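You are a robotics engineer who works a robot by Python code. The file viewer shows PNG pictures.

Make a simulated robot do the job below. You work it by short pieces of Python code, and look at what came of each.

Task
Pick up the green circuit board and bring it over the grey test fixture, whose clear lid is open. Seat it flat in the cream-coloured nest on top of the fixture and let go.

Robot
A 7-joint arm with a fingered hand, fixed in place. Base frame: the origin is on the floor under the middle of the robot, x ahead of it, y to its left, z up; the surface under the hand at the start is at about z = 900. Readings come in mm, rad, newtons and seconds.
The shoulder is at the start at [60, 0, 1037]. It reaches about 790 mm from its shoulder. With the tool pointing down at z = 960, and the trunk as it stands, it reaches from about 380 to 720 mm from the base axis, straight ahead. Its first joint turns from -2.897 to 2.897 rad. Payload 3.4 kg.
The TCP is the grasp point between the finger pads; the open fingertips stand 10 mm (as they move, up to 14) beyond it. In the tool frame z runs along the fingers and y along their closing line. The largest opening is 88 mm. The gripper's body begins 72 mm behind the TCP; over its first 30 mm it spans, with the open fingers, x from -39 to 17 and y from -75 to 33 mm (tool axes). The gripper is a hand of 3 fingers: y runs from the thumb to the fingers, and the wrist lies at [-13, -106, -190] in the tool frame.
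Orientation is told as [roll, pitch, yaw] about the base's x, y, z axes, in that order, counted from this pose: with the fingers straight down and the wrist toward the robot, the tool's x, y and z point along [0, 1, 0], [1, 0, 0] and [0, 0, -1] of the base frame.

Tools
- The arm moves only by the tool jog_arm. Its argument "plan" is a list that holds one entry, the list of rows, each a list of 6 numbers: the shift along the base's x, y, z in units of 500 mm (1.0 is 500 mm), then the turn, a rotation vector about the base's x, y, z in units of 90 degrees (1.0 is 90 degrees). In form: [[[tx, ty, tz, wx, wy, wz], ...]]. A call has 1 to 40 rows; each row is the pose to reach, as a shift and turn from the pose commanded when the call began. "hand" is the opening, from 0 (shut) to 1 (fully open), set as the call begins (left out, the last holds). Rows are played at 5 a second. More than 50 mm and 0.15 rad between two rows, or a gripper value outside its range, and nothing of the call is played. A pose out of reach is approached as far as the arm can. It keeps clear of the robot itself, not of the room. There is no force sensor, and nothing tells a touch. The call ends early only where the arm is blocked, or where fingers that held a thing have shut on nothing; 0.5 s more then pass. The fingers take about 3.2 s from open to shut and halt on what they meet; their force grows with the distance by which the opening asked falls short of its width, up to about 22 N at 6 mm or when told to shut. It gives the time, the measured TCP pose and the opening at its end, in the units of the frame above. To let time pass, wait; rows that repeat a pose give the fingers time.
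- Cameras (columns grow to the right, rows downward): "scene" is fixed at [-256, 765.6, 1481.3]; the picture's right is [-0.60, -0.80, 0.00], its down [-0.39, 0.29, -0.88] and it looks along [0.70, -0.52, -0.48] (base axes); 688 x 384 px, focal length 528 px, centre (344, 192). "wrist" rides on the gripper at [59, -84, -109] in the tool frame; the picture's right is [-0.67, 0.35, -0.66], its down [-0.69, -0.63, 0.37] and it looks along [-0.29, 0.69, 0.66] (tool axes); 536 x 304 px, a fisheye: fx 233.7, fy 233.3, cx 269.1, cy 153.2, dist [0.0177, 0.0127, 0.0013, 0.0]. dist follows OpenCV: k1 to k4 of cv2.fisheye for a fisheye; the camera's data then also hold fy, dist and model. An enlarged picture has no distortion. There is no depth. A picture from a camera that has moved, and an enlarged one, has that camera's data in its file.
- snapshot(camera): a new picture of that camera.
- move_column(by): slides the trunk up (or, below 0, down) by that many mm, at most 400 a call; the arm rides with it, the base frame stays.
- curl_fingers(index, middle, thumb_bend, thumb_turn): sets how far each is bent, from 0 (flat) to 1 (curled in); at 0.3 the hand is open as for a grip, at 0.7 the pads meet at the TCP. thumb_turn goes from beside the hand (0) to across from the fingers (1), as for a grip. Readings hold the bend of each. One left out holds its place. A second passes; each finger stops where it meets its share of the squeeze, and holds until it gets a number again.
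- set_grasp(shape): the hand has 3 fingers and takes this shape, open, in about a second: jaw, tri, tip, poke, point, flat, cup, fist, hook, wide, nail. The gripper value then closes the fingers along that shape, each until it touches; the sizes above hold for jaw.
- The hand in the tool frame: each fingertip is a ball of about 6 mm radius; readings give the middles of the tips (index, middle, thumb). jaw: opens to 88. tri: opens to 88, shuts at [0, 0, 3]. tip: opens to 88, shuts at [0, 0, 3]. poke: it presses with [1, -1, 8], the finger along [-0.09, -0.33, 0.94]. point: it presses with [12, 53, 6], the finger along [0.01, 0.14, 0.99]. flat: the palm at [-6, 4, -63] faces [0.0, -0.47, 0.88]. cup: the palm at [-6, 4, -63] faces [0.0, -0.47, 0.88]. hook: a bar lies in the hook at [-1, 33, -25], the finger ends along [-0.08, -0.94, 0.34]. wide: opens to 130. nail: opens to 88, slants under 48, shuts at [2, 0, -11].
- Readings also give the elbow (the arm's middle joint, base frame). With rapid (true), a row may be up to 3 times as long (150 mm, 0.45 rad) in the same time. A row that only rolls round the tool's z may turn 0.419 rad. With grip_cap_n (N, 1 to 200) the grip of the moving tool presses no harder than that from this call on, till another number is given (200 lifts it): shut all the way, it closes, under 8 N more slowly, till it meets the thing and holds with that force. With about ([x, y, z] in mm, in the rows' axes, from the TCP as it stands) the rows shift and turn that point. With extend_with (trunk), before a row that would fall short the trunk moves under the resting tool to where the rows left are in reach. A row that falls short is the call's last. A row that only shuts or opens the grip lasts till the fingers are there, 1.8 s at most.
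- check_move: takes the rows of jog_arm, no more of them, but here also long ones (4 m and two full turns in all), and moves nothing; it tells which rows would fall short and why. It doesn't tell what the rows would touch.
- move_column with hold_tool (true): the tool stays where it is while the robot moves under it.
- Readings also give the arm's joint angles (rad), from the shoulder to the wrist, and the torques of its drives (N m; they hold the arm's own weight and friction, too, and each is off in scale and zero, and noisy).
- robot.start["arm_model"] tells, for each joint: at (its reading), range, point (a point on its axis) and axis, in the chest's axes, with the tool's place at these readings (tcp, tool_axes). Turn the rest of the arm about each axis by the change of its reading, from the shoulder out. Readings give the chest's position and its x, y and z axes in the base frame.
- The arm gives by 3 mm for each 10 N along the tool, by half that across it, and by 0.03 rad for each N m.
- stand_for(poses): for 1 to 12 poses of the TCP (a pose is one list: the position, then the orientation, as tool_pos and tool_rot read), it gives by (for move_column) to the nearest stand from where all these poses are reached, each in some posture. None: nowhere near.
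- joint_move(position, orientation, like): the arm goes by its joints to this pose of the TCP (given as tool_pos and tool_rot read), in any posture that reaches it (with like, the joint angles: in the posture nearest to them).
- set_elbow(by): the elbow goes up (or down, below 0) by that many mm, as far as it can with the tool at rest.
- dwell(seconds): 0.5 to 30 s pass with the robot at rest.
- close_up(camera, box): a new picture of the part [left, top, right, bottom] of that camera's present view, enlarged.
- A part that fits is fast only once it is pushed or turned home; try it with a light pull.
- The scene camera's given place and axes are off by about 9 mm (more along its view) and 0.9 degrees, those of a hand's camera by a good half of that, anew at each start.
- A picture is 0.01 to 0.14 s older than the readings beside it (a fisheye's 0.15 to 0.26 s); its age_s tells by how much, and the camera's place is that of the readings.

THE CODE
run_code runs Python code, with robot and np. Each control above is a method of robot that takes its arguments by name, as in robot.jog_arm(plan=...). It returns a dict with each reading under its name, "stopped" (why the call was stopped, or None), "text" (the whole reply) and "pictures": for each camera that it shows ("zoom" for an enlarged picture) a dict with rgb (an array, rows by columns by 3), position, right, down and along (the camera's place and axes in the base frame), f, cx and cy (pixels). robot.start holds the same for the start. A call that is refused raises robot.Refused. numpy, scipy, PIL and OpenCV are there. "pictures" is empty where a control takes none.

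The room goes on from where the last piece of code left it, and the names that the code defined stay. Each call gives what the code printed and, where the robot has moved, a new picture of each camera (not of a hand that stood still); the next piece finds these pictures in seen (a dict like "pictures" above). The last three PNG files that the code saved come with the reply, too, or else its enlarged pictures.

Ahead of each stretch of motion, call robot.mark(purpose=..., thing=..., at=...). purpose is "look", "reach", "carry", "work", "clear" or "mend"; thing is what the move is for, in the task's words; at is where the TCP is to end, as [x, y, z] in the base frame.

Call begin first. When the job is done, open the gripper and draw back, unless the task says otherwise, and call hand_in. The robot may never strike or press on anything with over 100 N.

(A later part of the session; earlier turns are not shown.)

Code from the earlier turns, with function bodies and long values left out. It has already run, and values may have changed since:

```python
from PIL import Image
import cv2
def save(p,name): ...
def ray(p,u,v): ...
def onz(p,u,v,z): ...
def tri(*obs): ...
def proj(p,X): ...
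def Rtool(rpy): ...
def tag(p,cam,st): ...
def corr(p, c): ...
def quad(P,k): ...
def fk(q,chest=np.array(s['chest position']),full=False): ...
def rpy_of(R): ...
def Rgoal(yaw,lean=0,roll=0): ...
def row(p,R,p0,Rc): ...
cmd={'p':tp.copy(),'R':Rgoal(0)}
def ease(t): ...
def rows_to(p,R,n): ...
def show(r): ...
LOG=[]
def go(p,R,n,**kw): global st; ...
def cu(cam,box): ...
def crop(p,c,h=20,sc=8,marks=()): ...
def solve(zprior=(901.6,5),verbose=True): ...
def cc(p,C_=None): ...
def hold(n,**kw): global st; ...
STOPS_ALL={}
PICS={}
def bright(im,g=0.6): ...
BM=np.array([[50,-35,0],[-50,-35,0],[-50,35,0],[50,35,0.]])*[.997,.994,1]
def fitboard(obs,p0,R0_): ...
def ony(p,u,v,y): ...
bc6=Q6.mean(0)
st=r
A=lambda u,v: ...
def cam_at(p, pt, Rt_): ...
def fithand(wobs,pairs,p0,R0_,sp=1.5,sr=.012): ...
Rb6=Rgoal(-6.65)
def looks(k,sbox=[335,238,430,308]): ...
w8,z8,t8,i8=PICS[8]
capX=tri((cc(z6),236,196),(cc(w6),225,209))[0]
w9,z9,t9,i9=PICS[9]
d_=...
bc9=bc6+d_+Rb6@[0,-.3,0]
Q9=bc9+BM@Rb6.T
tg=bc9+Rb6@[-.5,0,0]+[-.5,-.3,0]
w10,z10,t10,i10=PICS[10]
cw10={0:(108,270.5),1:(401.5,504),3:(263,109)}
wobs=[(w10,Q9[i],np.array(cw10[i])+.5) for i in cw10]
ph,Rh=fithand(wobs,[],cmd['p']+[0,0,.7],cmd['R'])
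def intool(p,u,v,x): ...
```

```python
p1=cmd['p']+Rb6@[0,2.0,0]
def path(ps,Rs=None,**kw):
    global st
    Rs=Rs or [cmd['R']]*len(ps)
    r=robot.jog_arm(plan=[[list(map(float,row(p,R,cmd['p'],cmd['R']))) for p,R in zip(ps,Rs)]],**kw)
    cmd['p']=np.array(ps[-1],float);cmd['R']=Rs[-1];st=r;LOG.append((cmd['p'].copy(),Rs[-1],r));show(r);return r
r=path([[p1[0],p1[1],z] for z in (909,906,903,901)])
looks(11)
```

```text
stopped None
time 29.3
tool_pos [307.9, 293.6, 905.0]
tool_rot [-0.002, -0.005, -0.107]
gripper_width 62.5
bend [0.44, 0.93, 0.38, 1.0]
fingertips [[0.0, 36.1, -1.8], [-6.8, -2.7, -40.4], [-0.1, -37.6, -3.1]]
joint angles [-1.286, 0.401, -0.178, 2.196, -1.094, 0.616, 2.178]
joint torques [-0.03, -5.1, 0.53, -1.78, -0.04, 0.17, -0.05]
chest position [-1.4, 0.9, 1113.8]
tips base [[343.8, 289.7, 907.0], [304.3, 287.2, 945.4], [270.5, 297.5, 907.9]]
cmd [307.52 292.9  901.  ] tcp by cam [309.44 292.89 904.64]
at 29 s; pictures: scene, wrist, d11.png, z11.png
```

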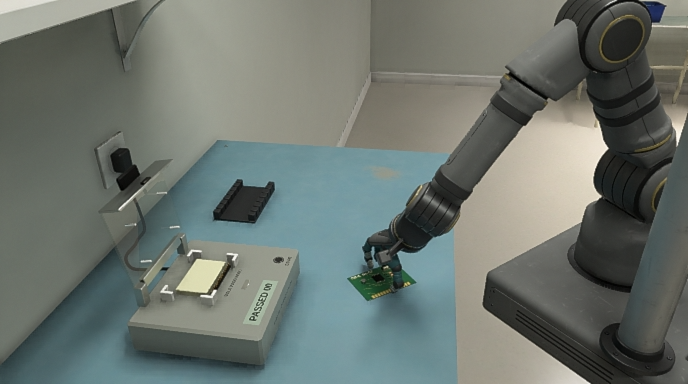

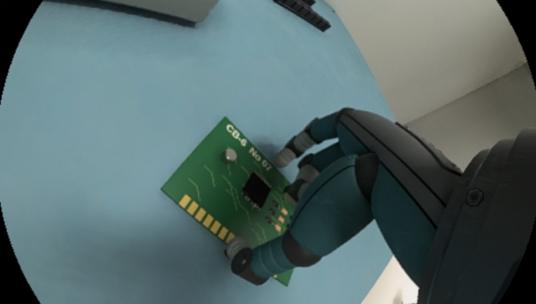

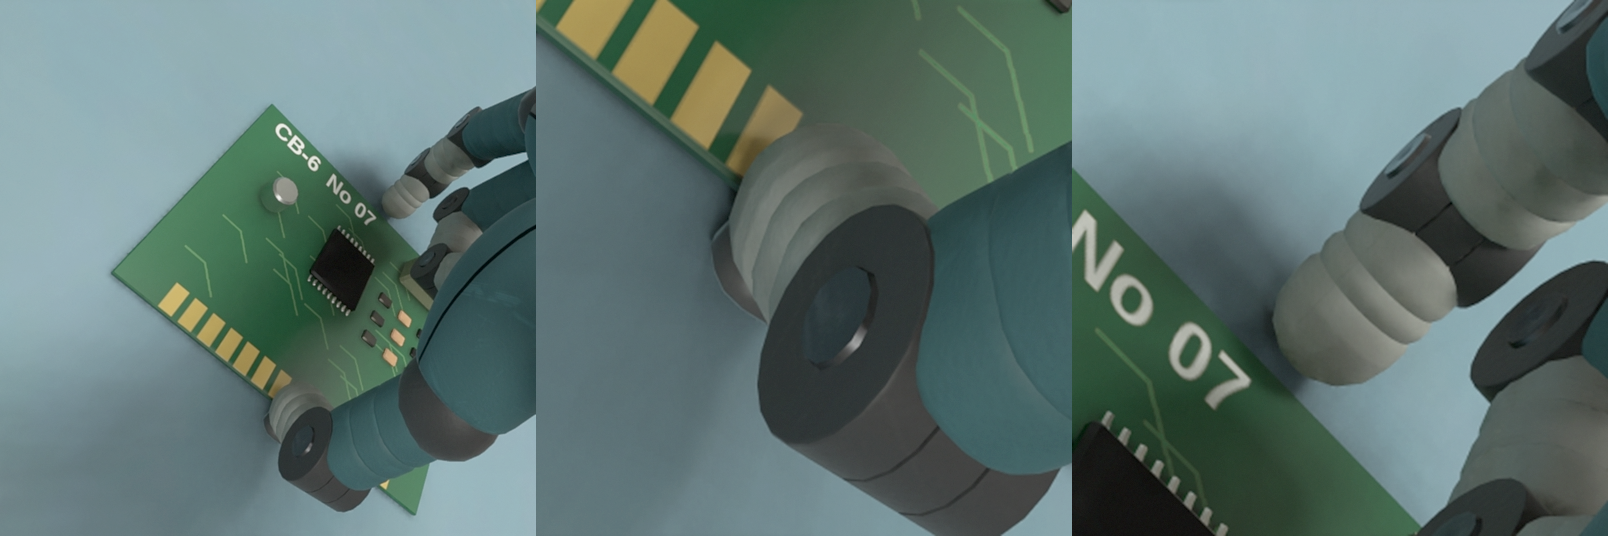

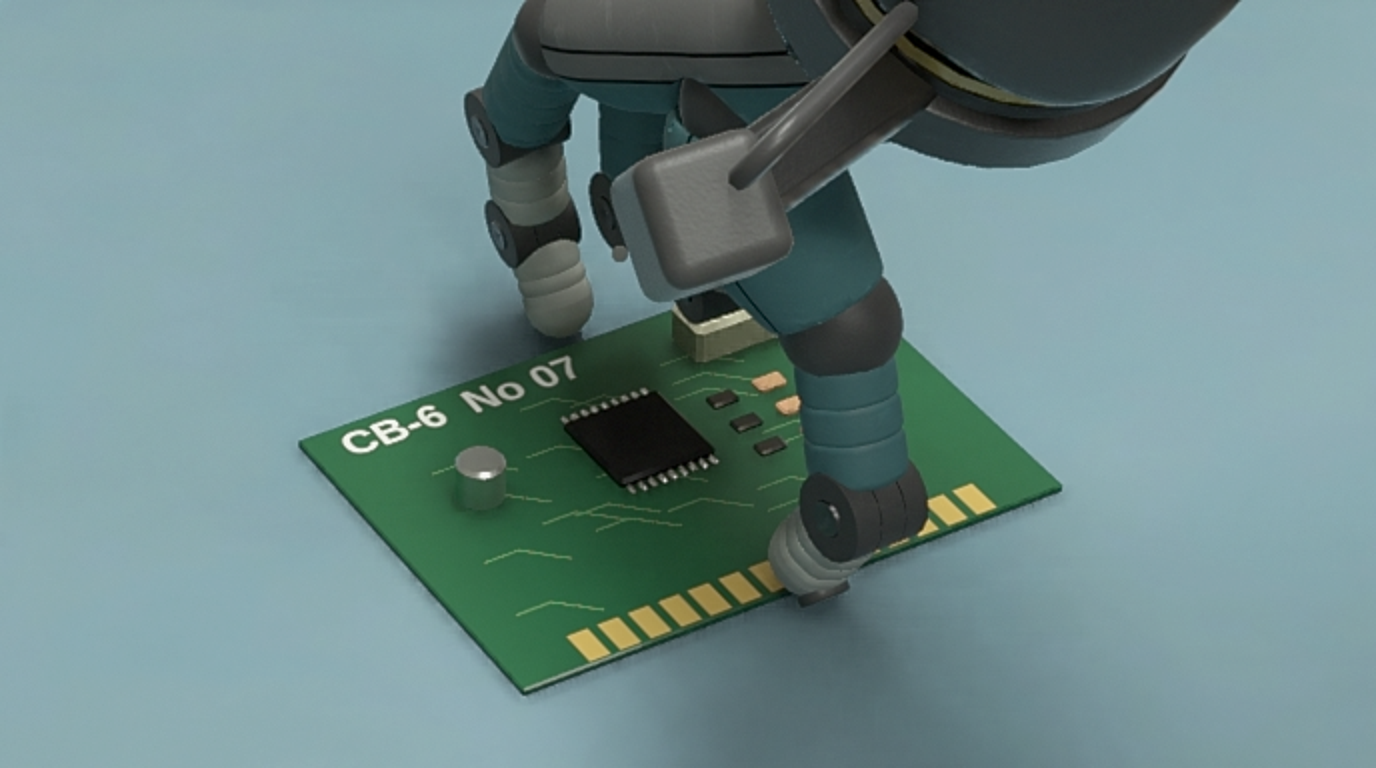

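```python
a=cu('scene',[352,246,416,310]);c=cu('wrist',[262,140,300,178]);b=cu('wrist',[208,228,248,268])
for p in (a,b,c): p['stop']=11
Image.fromarray(np.hstack([bright(crop(a,(243,135),45,7),.55),bright(crop(a,(400,290),45,7),.55)])).save('c.png')
Image.fromarray(bright(np.hstack([b['rgb'],c['rgb']]),.55)).save('d.png')
print(proj(cc(a),[343.8,289.7,907]),proj(cc(a),[270.5,297.5,907]))
def jac(q,ch,X):
    p,R=fk(q,ch);xl=R.T@(X-p);J=[]
    for i in range(7):
        q2=q.copy();q2[i]+=1e-4;p2,R2=fk(q2,ch);J.append((p2+R2@xl-X)/1e-4/1000)
    return np.array(J)
q=np.array(st['joint angles']);ch=np.array(st['chest position'])
free=np.mean([STOPS_ALL[k]['joint torques'] for k in (7,9,10)],0)
for k in (8,11):
    dt=np.array(STOPS_ALL[k]['joint torques'])-free
    for f_ in (0,.5,1):
        X=np.array([270.5,297.5,899.4])*(1-f_)+f_*np.array([345,289.7,899.4]);J=jac(q,ch,X);W=1/np.array([.3,.5,.3,.3,.08,.08,.05])
        F=np.linalg.lstsq(-J*W[:,None],dt*W,rcond=None)[0];print(k,f_,F,(dt+J@F))
```

```text
[261.27 119.83] [399.89 256.04]
8 0 [0.59 0.67 7.18] [ 0.56 -0.11  0.24 -0.17  0.09 -0.01 -0.01]
8 0.5 [0.28 0.94 6.39] [ 0.37  0.08  0.38 -0.13 -0.01  0.01 -0.04]
8 1 [-0.05  0.92  5.62] [ 0.24  0.33  0.48  0.04 -0.08  0.04 -0.08]
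11 0 [-0.87  0.41  8.96] [ 0.35  0.32  0.26 -0.34  0.1   0.04 -0.  ]
11 0.5 [-1.17  0.81  7.76] [ 0.14  0.61  0.41 -0.29 -0.01  0.05 -0.02]
11 1 [-1.41  0.9   6.64] [ 0.01  0.95  0.51 -0.11 -0.09  0.07 -0.06]
at 29 s; pictures: c.png, d.png
```

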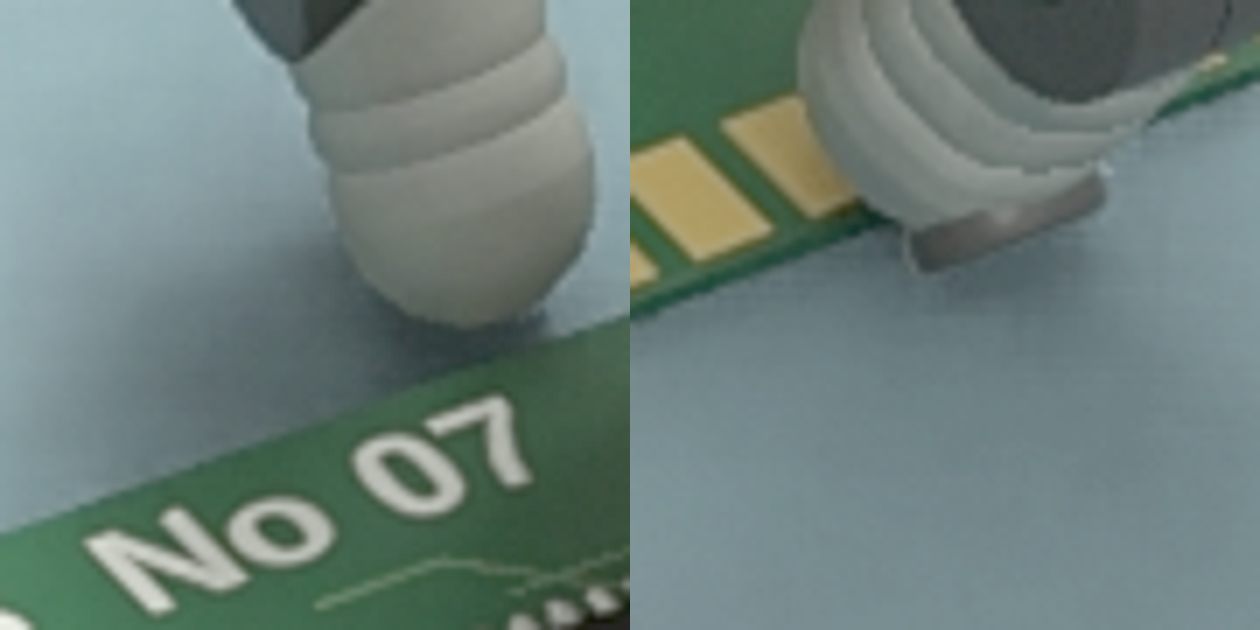

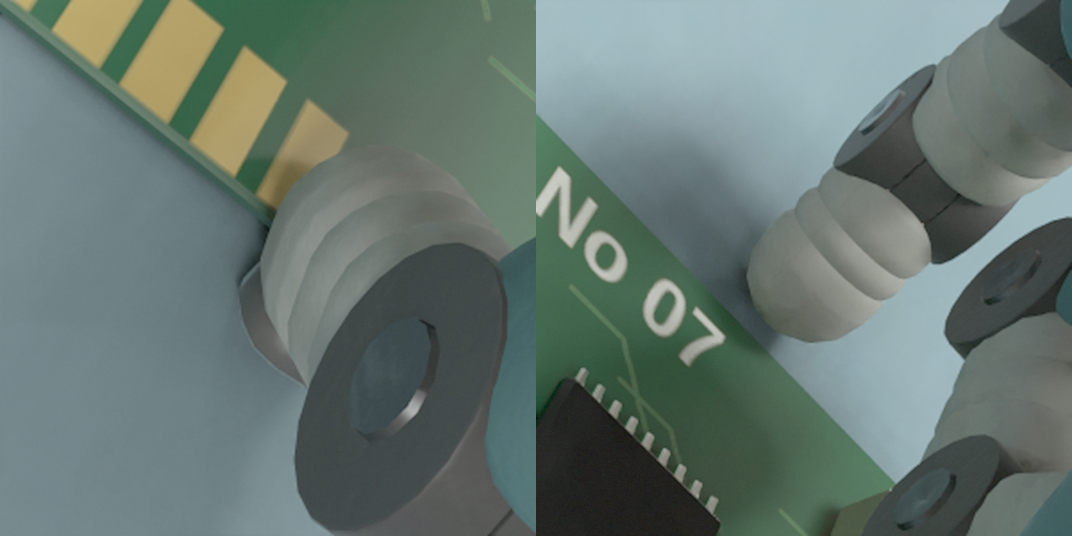

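```python
def shift(pa,pb,box):
    x0,y0,x1,y1=box;g=lambda p:cv2.cvtColor(p['rgb'],cv2.COLOR_RGB2GRAY).astype(np.float32)
    m=cv2.matchTemplate(g(pb),g(pa)[y0:y1,x0:x1],cv2.TM_CCOEFF_NORMED);j,i=np.unravel_index(m.argmax(),m.shape)
    sub=lambda a,b,c:(a-c)/(2*(a-2*b+c))
    return np.array([i+sub(*m[j,i-1:i+2])-x0,j+sub(*m[j-1:j+2,i])-y0])
IB=(225,215,375,350);TB=(225,160,380,400)
print('idx',shift(PICS[10][3],PICS[11][3],IB),'thumb',shift(PICS[10][2],PICS[11][2],TB))
r=go(cmd['p']+[0.15,0,-1.2],Rgoal(-6.2,-1.0),3)
looks(12)
print('idx',shift(PICS[10][3],PICS[12][3],IB),'thumb',shift(PICS[10][2],PICS[12][2],TB))
print('scene idx',shift(PICS[11][1],PICS[12][1],(258,125,300,168)),'thumb',shift(PICS[11][1],PICS[12][1],(392,240,455,295)),PICS[12][1]['f'])
```

```text
idx [-0.07 -0.13] thumb [0.9  4.55]
stopped None
time 30.4
tool_pos [308.0, 293.9, 905.2]
tool_rot [0.0, 0.008, -0.111]
gripper_width 62.9
bend [0.44, 0.93, 0.38, 1.0]
fingertips [[0.0, 36.1, -1.8], [-6.8, -2.7, -40.4], [0.6, -37.5, -2.8]]
joint angles [-1.274, 0.4, -0.173, 2.19, -1.075, 0.611, 2.157]
joint torques [-1.2, -4.7, 0.95, -0.71, 0.29, -0.58, -0.05]
chest position [-1.5, 0.6, 1113.6]
tips base [[343.9, 289.9, 906.7], [304.9, 287.4, 945.6], [270.8, 298.6, 908.3]]
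cmd [307.67 292.9  899.8 ] tcp by cam [307.28 293.26 904.53]
idx [-0.81  0.86] thumb [ 0.15 -2.55]
scene idx [-0.77  1.11] thumb [-1.91 -1.6 ] 2893.8
at 30 s; pictures: scene, wrist, d12.png, z12.png
```

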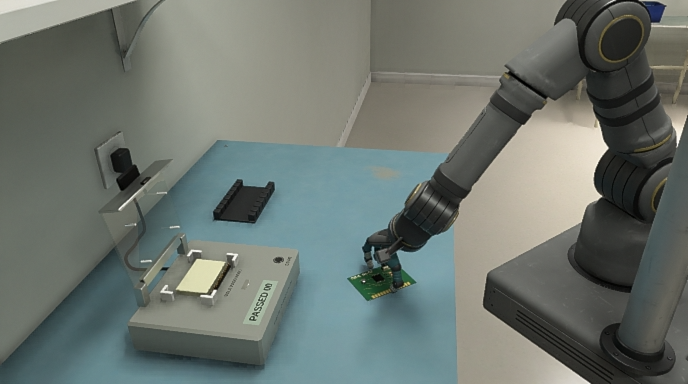

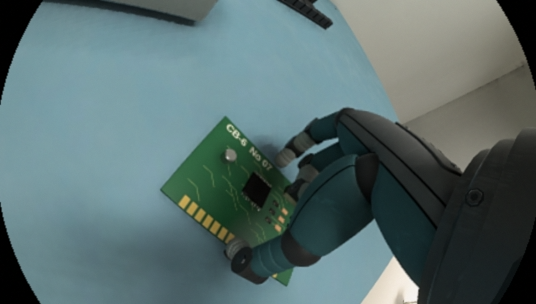

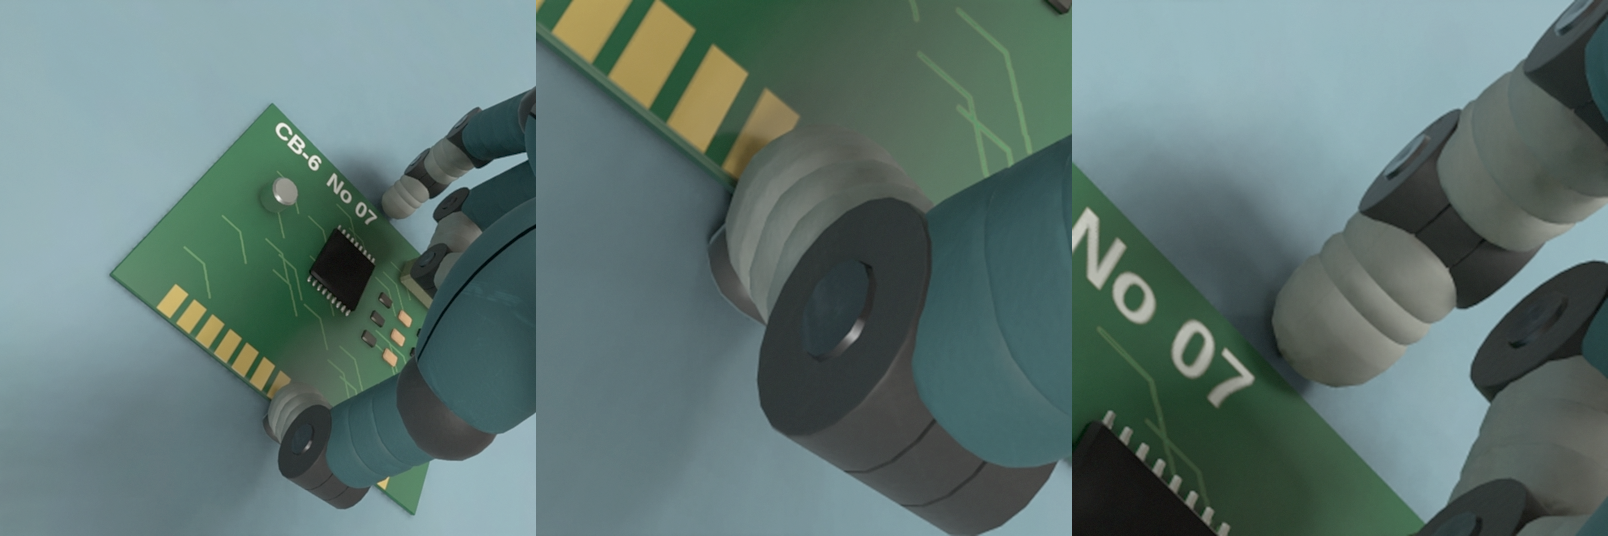

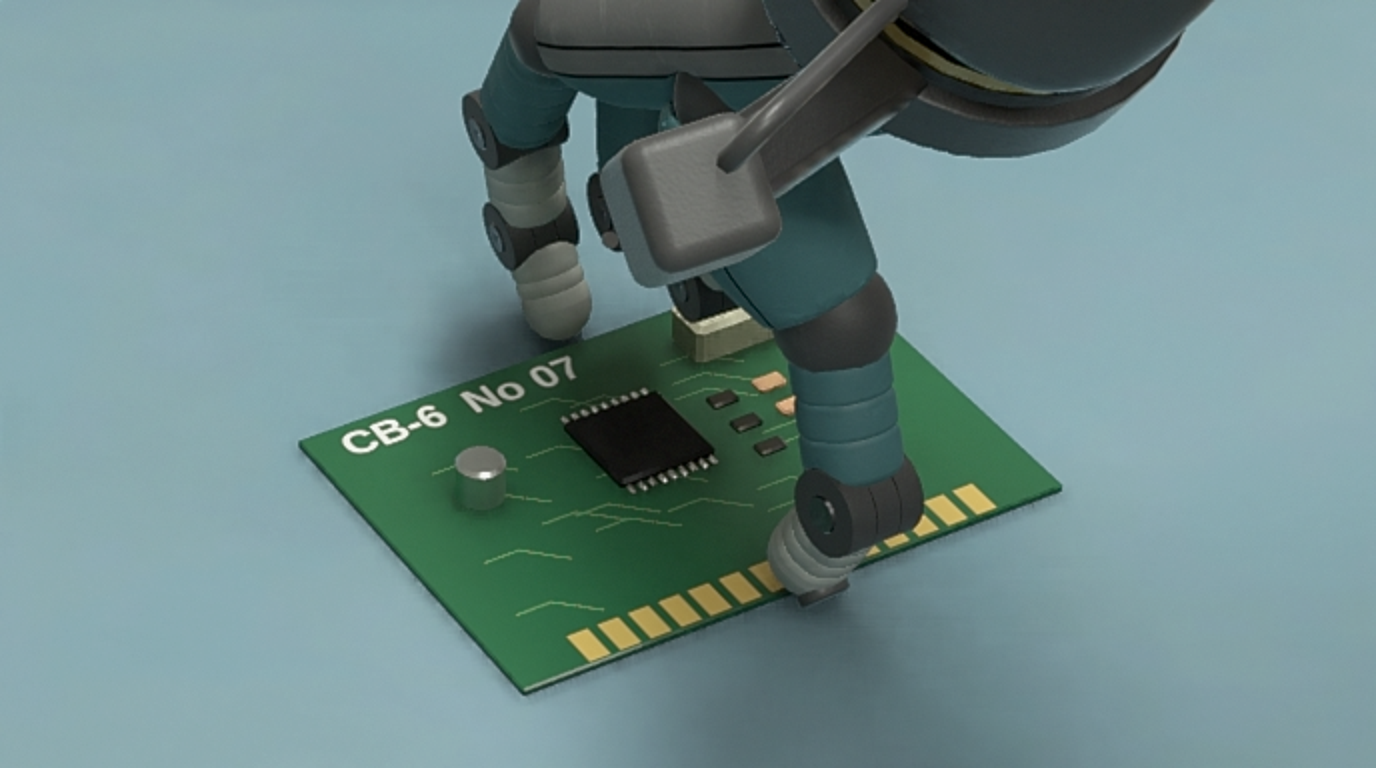

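```python
r=go(cmd['p']+[0,0,-0.8],Rgoal(-6.2,-0.2),3,hand=0.625,grip_cap_n=6)
looks(13)
print('board shift scene',shift(PICS[12][1],PICS[13][1],(160,190,270,270)),shift(PICS[12][1],PICS[13][1],(480,225,545,262)))
```

```text
stopped None
time 31.2
tool_pos [308.3, 292.7, 902.7]
tool_rot [0.002, 0.003, -0.111]
gripper_width 60.2
bend [0.47, 0.96, 0.38, 1.0]
fingertips [[0.4, 34.4, -3.2], [-6.7, -3.2, -42.6], [0.0, -35.7, -4.3]]
joint angles [-1.278, 0.405, -0.176, 2.192, -1.084, 0.609, 2.171]
joint torques [-0.51, -4.84, 0.98, -1.45, 0.22, -0.28, -0.07]
chest position [-1.4, 0.8, 1113.6]
tips base [[342.5, 289.3, 905.8], [304.5, 286.3, 945.3], [272.8, 296.6, 907.1]]
cmd [307.67 292.9  899.  ] tcp by cam [308.85 293.81 904.03]
board shift scene [-5.45 -2.87] [-5.84 -4.89]
at 31 s; pictures: scene, wrist, d13.png, z13.png
```

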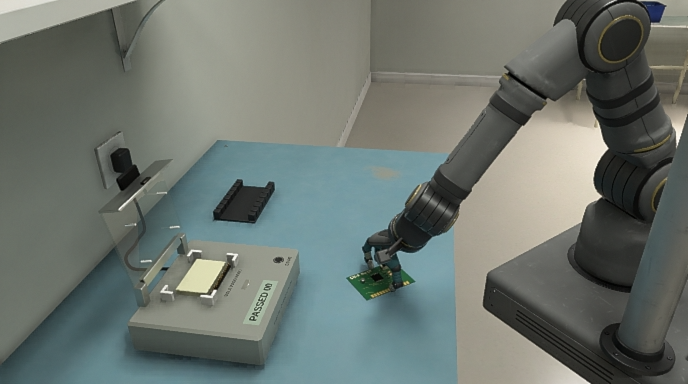

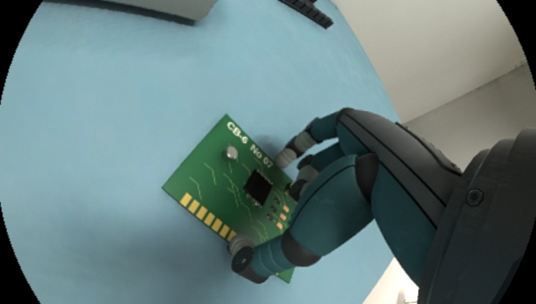

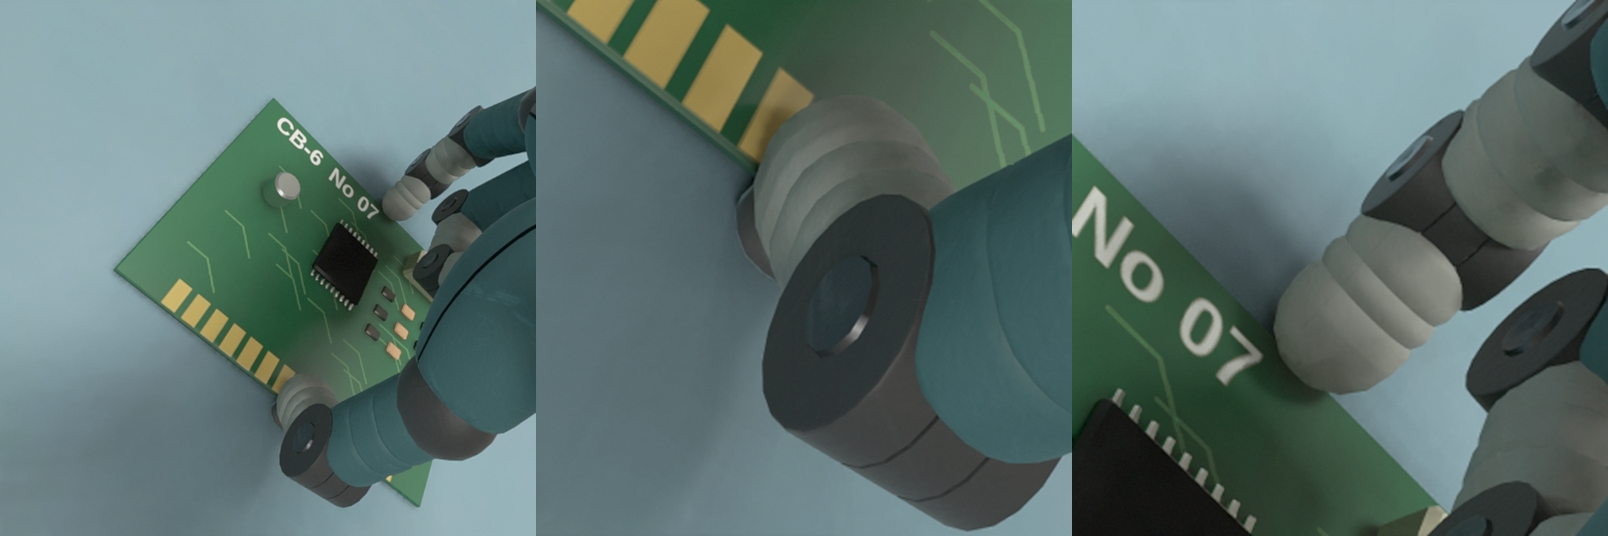

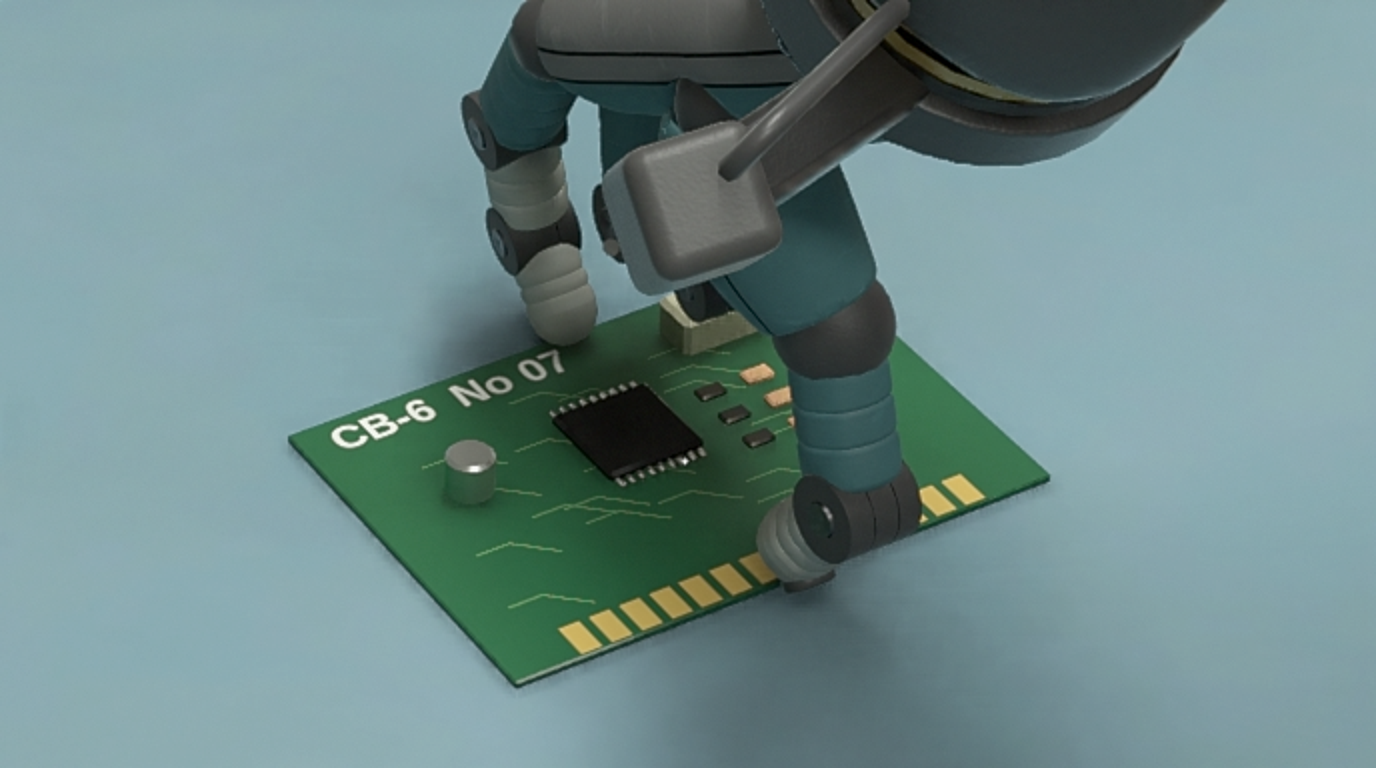

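```python
looks(14)
print('board shift scene',shift(PICS[13][1],PICS[14][1],(160,190,270,270)),shift(PICS[13][1],PICS[14][1],(480,225,545,262)))
print('idx',shift(PICS[13][3],PICS[14][3],IB),'thumb',shift(PICS[13][2],PICS[14][2],TB))
a=cu('scene',[352,246,416,310]);b=cu('wrist',[208,228,248,268])
Image.fromarray(np.hstack([bright(crop(a,(260,135),45,6),.55),bright(crop(a,(390,280),45,6),.55),bright(crop(b,(280,240),90,3),.5)])).save('c.png')
for k in (12,13):
    dt=np.array(STOPS_ALL[k]['joint torques'])-free
    for f_ in (0,.5,1):
        X=np.array([270.5,297.5,899.4])*(1-f_)+f_*np.array([345,289.7,899.4]);J=jac(q,ch,X);W=1/np.array([.3,.5,.3,.3,.08,.08,.05])
        F=np.linalg.lstsq(-J*W[:,None],dt*W,rcond=None)[0];print(k,f_,F,(dt+J@F))
```

```text
cmd [307.67 292.9  899.  ] tcp by cam [308.85 293.81 904.03]
board shift scene [0. 0.] [ 0. -0.]
idx [ 0.   -0.01] thumb [0. 0.]
12 0 [ 1.31 -1.22 13.3 ] [ 0.17 -0.58 -0.65  0.01  0.13 -0.09 -0.03]
12 0.5 [ 0.5  -0.7  12.06] [-0.17 -0.3  -0.4   0.07  0.03 -0.03 -0.01]
12 1 [ 0.09 -0.33 10.52] [-0.37  0.12 -0.24  0.22 -0.06 -0.   -0.01]
13 0 [ 0.65 -0.56 11.08] [ 0.52 -0.05 -0.14 -0.37  0.17 -0.03 -0.04]
13 0.5 [ 0.   -0.11 10.07] [ 0.23  0.17  0.07 -0.34  0.07  0.   -0.04]
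13 1 [-0.39  0.14  8.85] [ 0.04  0.51  0.22 -0.2  -0.01  0.04 -0.05]
at 31 s; pictures: d14.png, z14.png, c.png
```

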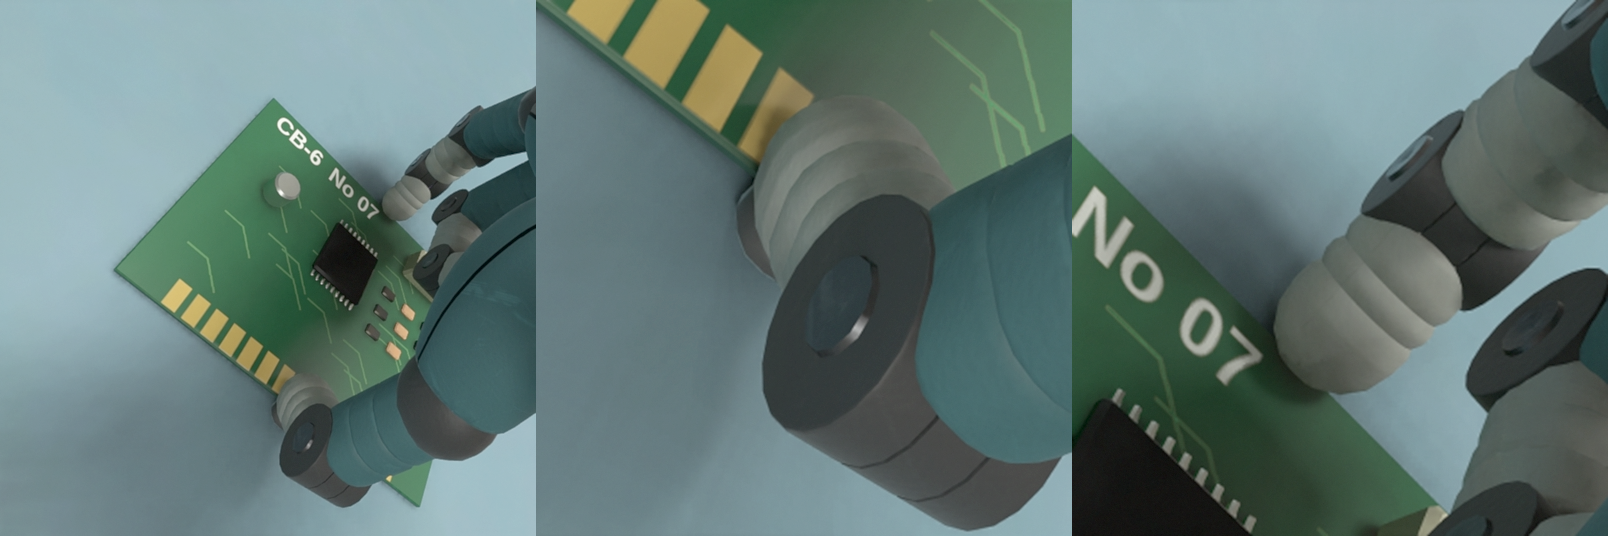

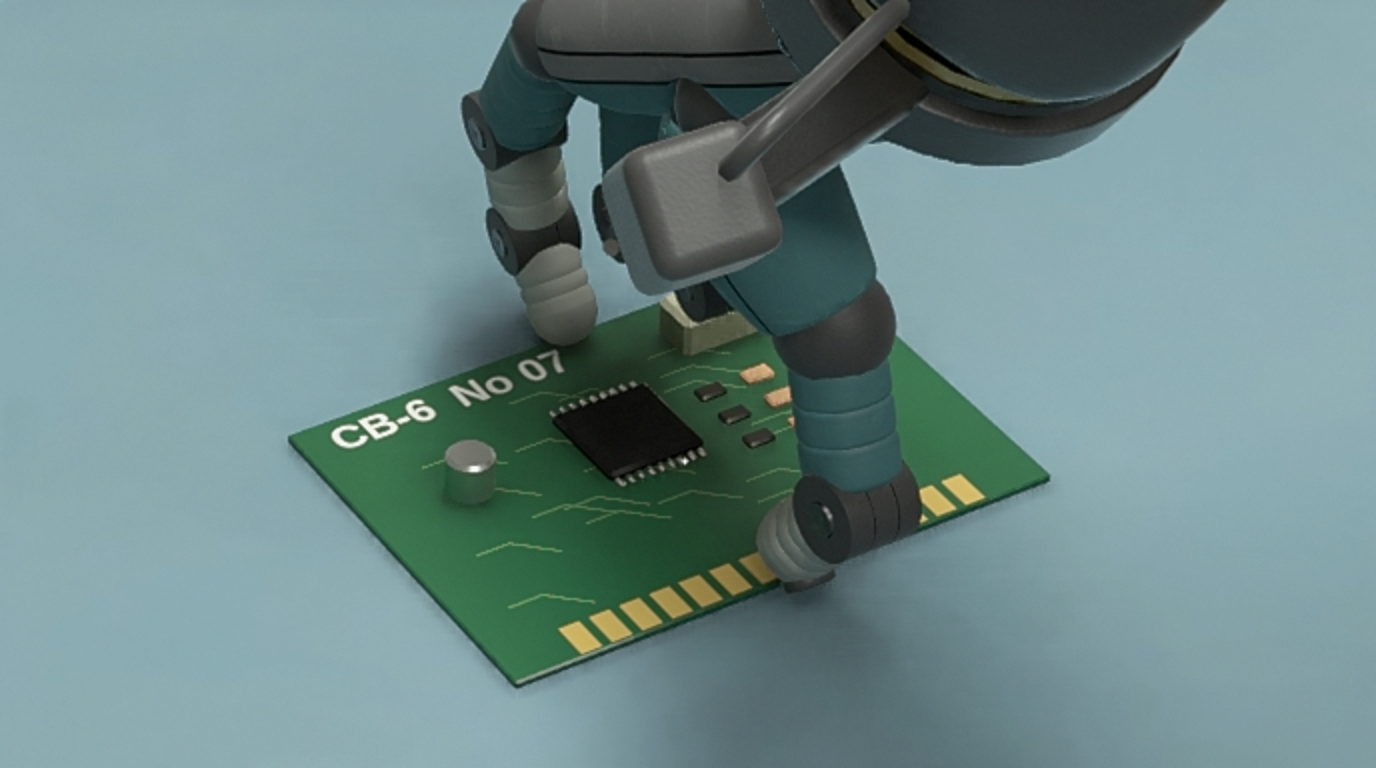

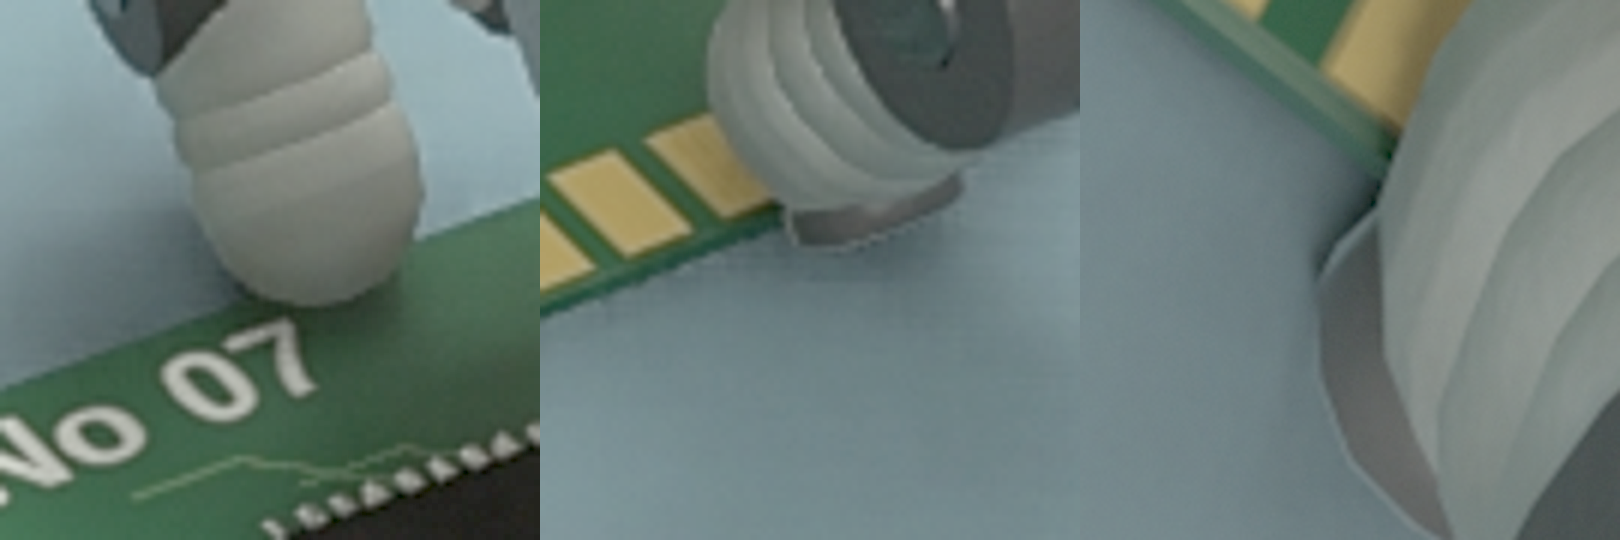

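```python
robot.mark(purpose='carry',thing='green circuit board',at=[415,570,974])
p1=cmd['p'].copy()
r=path([[p1[0],p1[1],z] for z in (899.5,900.5,901.5,902.5,904.5,907.5,910)])
looks(15)
print('idx',shift(PICS[14][3],PICS[15][3],IB),'thumb',shift(PICS[14][2],PICS[15][2],TB))
print('board@idx',shift(PICS[14][3],PICS[15][3],(90,290,200,395)),'board@thumb',shift(PICS[14][2],PICS[15][2],(80,30,215,150)))
```

```text
stopped None
time 33.0
tool_pos [308.4, 294.0, 910.9]
tool_rot [0.0, 0.003, -0.105]
gripper_width 60.7
bend [0.47, 1.0, 0.38, 1.0]
fingertips [[0.4, 34.4, -3.2], [-7.7, -1.8, -49.1], [0.0, -35.7, -4.3]]
joint angles [-1.274, 0.379, -0.169, 2.196, -1.07, 0.623, 2.142]
joint torques [-0.28, -8.84, 0.61, -4.01, -0.22, 0.36, 0.02]
chest position [-0.9, 1.1, 1113.5]
tips base [[342.7, 290.8, 914.0], [305.9, 286.5, 960.0], [272.9, 297.7, 915.3]]
cmd [307.67 292.9  910.  ] tcp by cam [309.63 293.46 911.05]
idx [-4.66  2.65] thumb [-6.95 -4.68]
board@idx [-8.79 -5.27] board@thumb [ -7.63 -10.53]
at 33 s; pictures: scene, wrist, d15.png, z15.png
```

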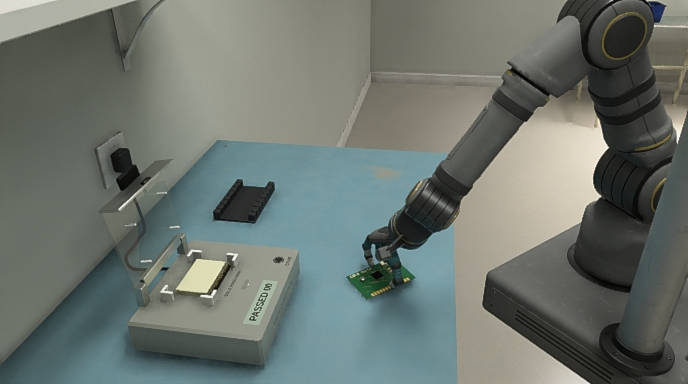

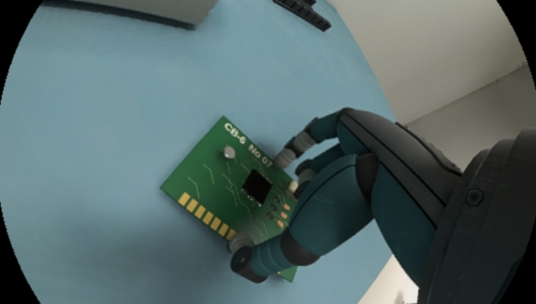

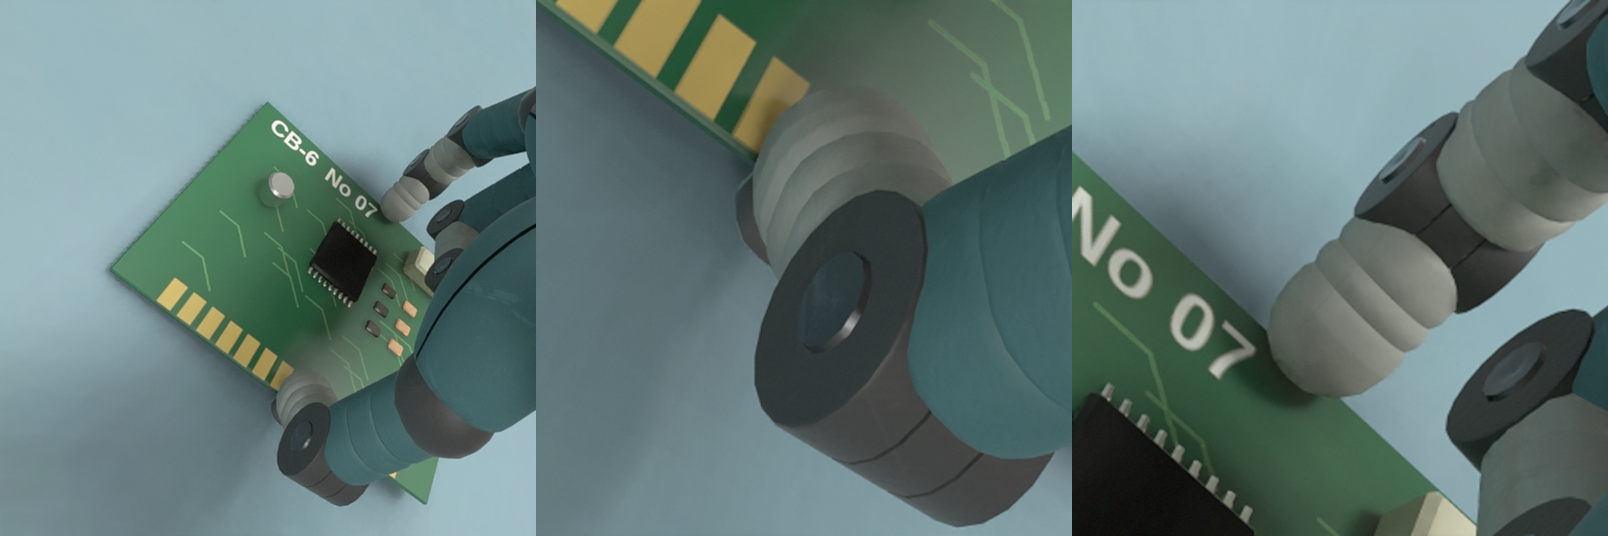

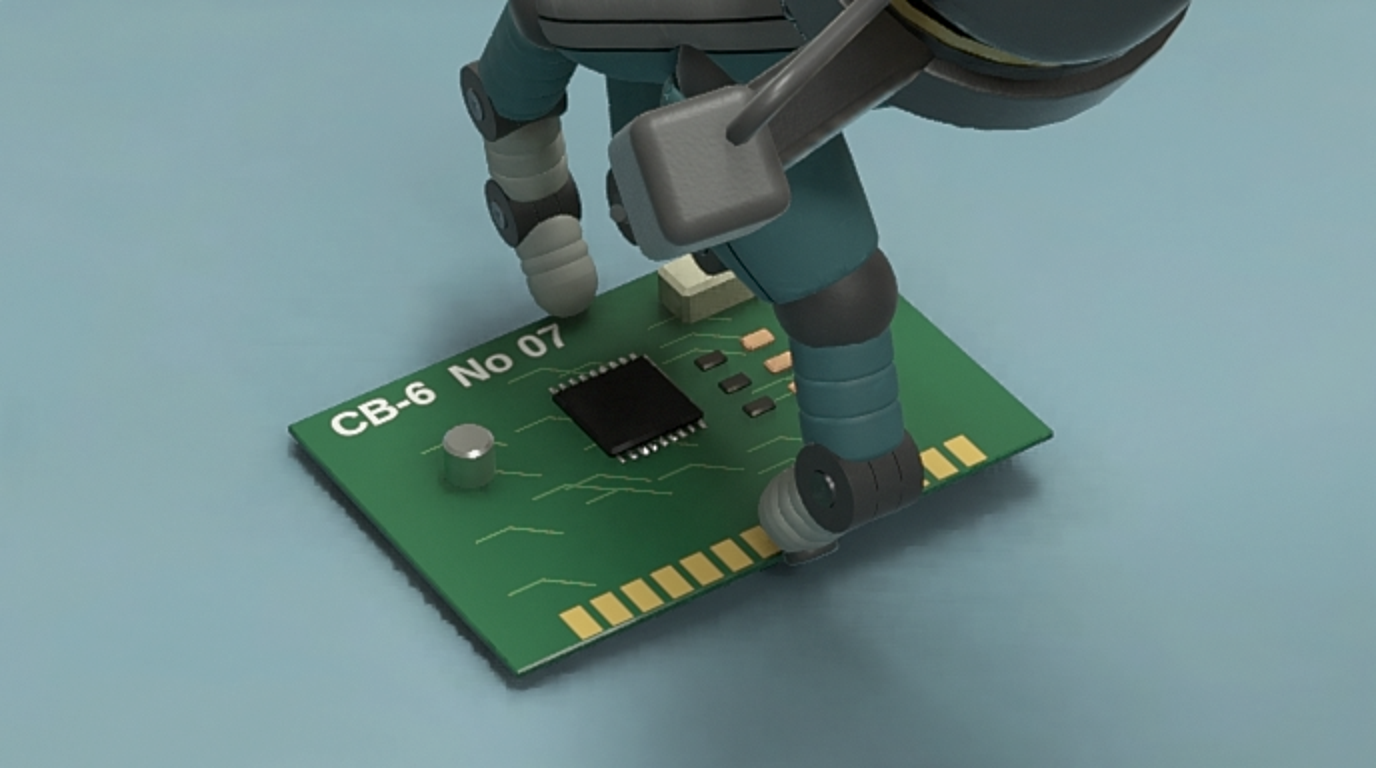

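```python
st=robot.dwell(seconds=2.5);show(st)
looks(16)
def cmpk(a,b):
    print('idx',shift(PICS[a][3],PICS[b][3],IB),'thumb',shift(PICS[a][2],PICS[b][2],TB))
    print('board@idx',shift(PICS[a][3],PICS[b][3],(90,290,190,385)),'board@thumb',shift(PICS[a][2],PICS[b][2],(80,30,215,150)))
    print('CB',shift(PICS[a][0],PICS[b][0],(265,125,305,200)),'smd',shift(PICS[a][0],PICS[b][0],(360,280,412,345)))
cmpk(15,16)
```

```text
stopped None
time 35.5
tool_pos [308.0, 293.6, 911.4]
tool_rot [0.0, 0.003, -0.107]
gripper_width 60.7
bend [0.47, 1.0, 0.38, 1.0]
fingertips [[0.4, 34.4, -3.2], [-7.7, -1.8, -49.1], [0.0, -35.7, -4.3]]
joint angles [-1.276, 0.377, -0.169, 2.197, -1.07, 0.623, 2.142]
joint torques [-0.69, -8.31, 0.38, -3.77, -0.29, 0.29, 0.07]
chest position [-0.9, 1.2, 1113.5]
tips base [[342.3, 290.3, 914.5], [305.5, 286.1, 960.5], [272.5, 297.4, 915.8]]
cmd [307.67 292.9  910.  ] tcp by cam [309.19 293.   911.55]
idx [-0.21  0.3 ] thumb [-0.04 -0.02]
board@idx [-0.35  0.42] board@thumb [-0.58  0.87]
CB [-0.19  0.19] smd [-0.08  0.12]
at 35 s; pictures: scene, wrist, d16.png, z16.png
```

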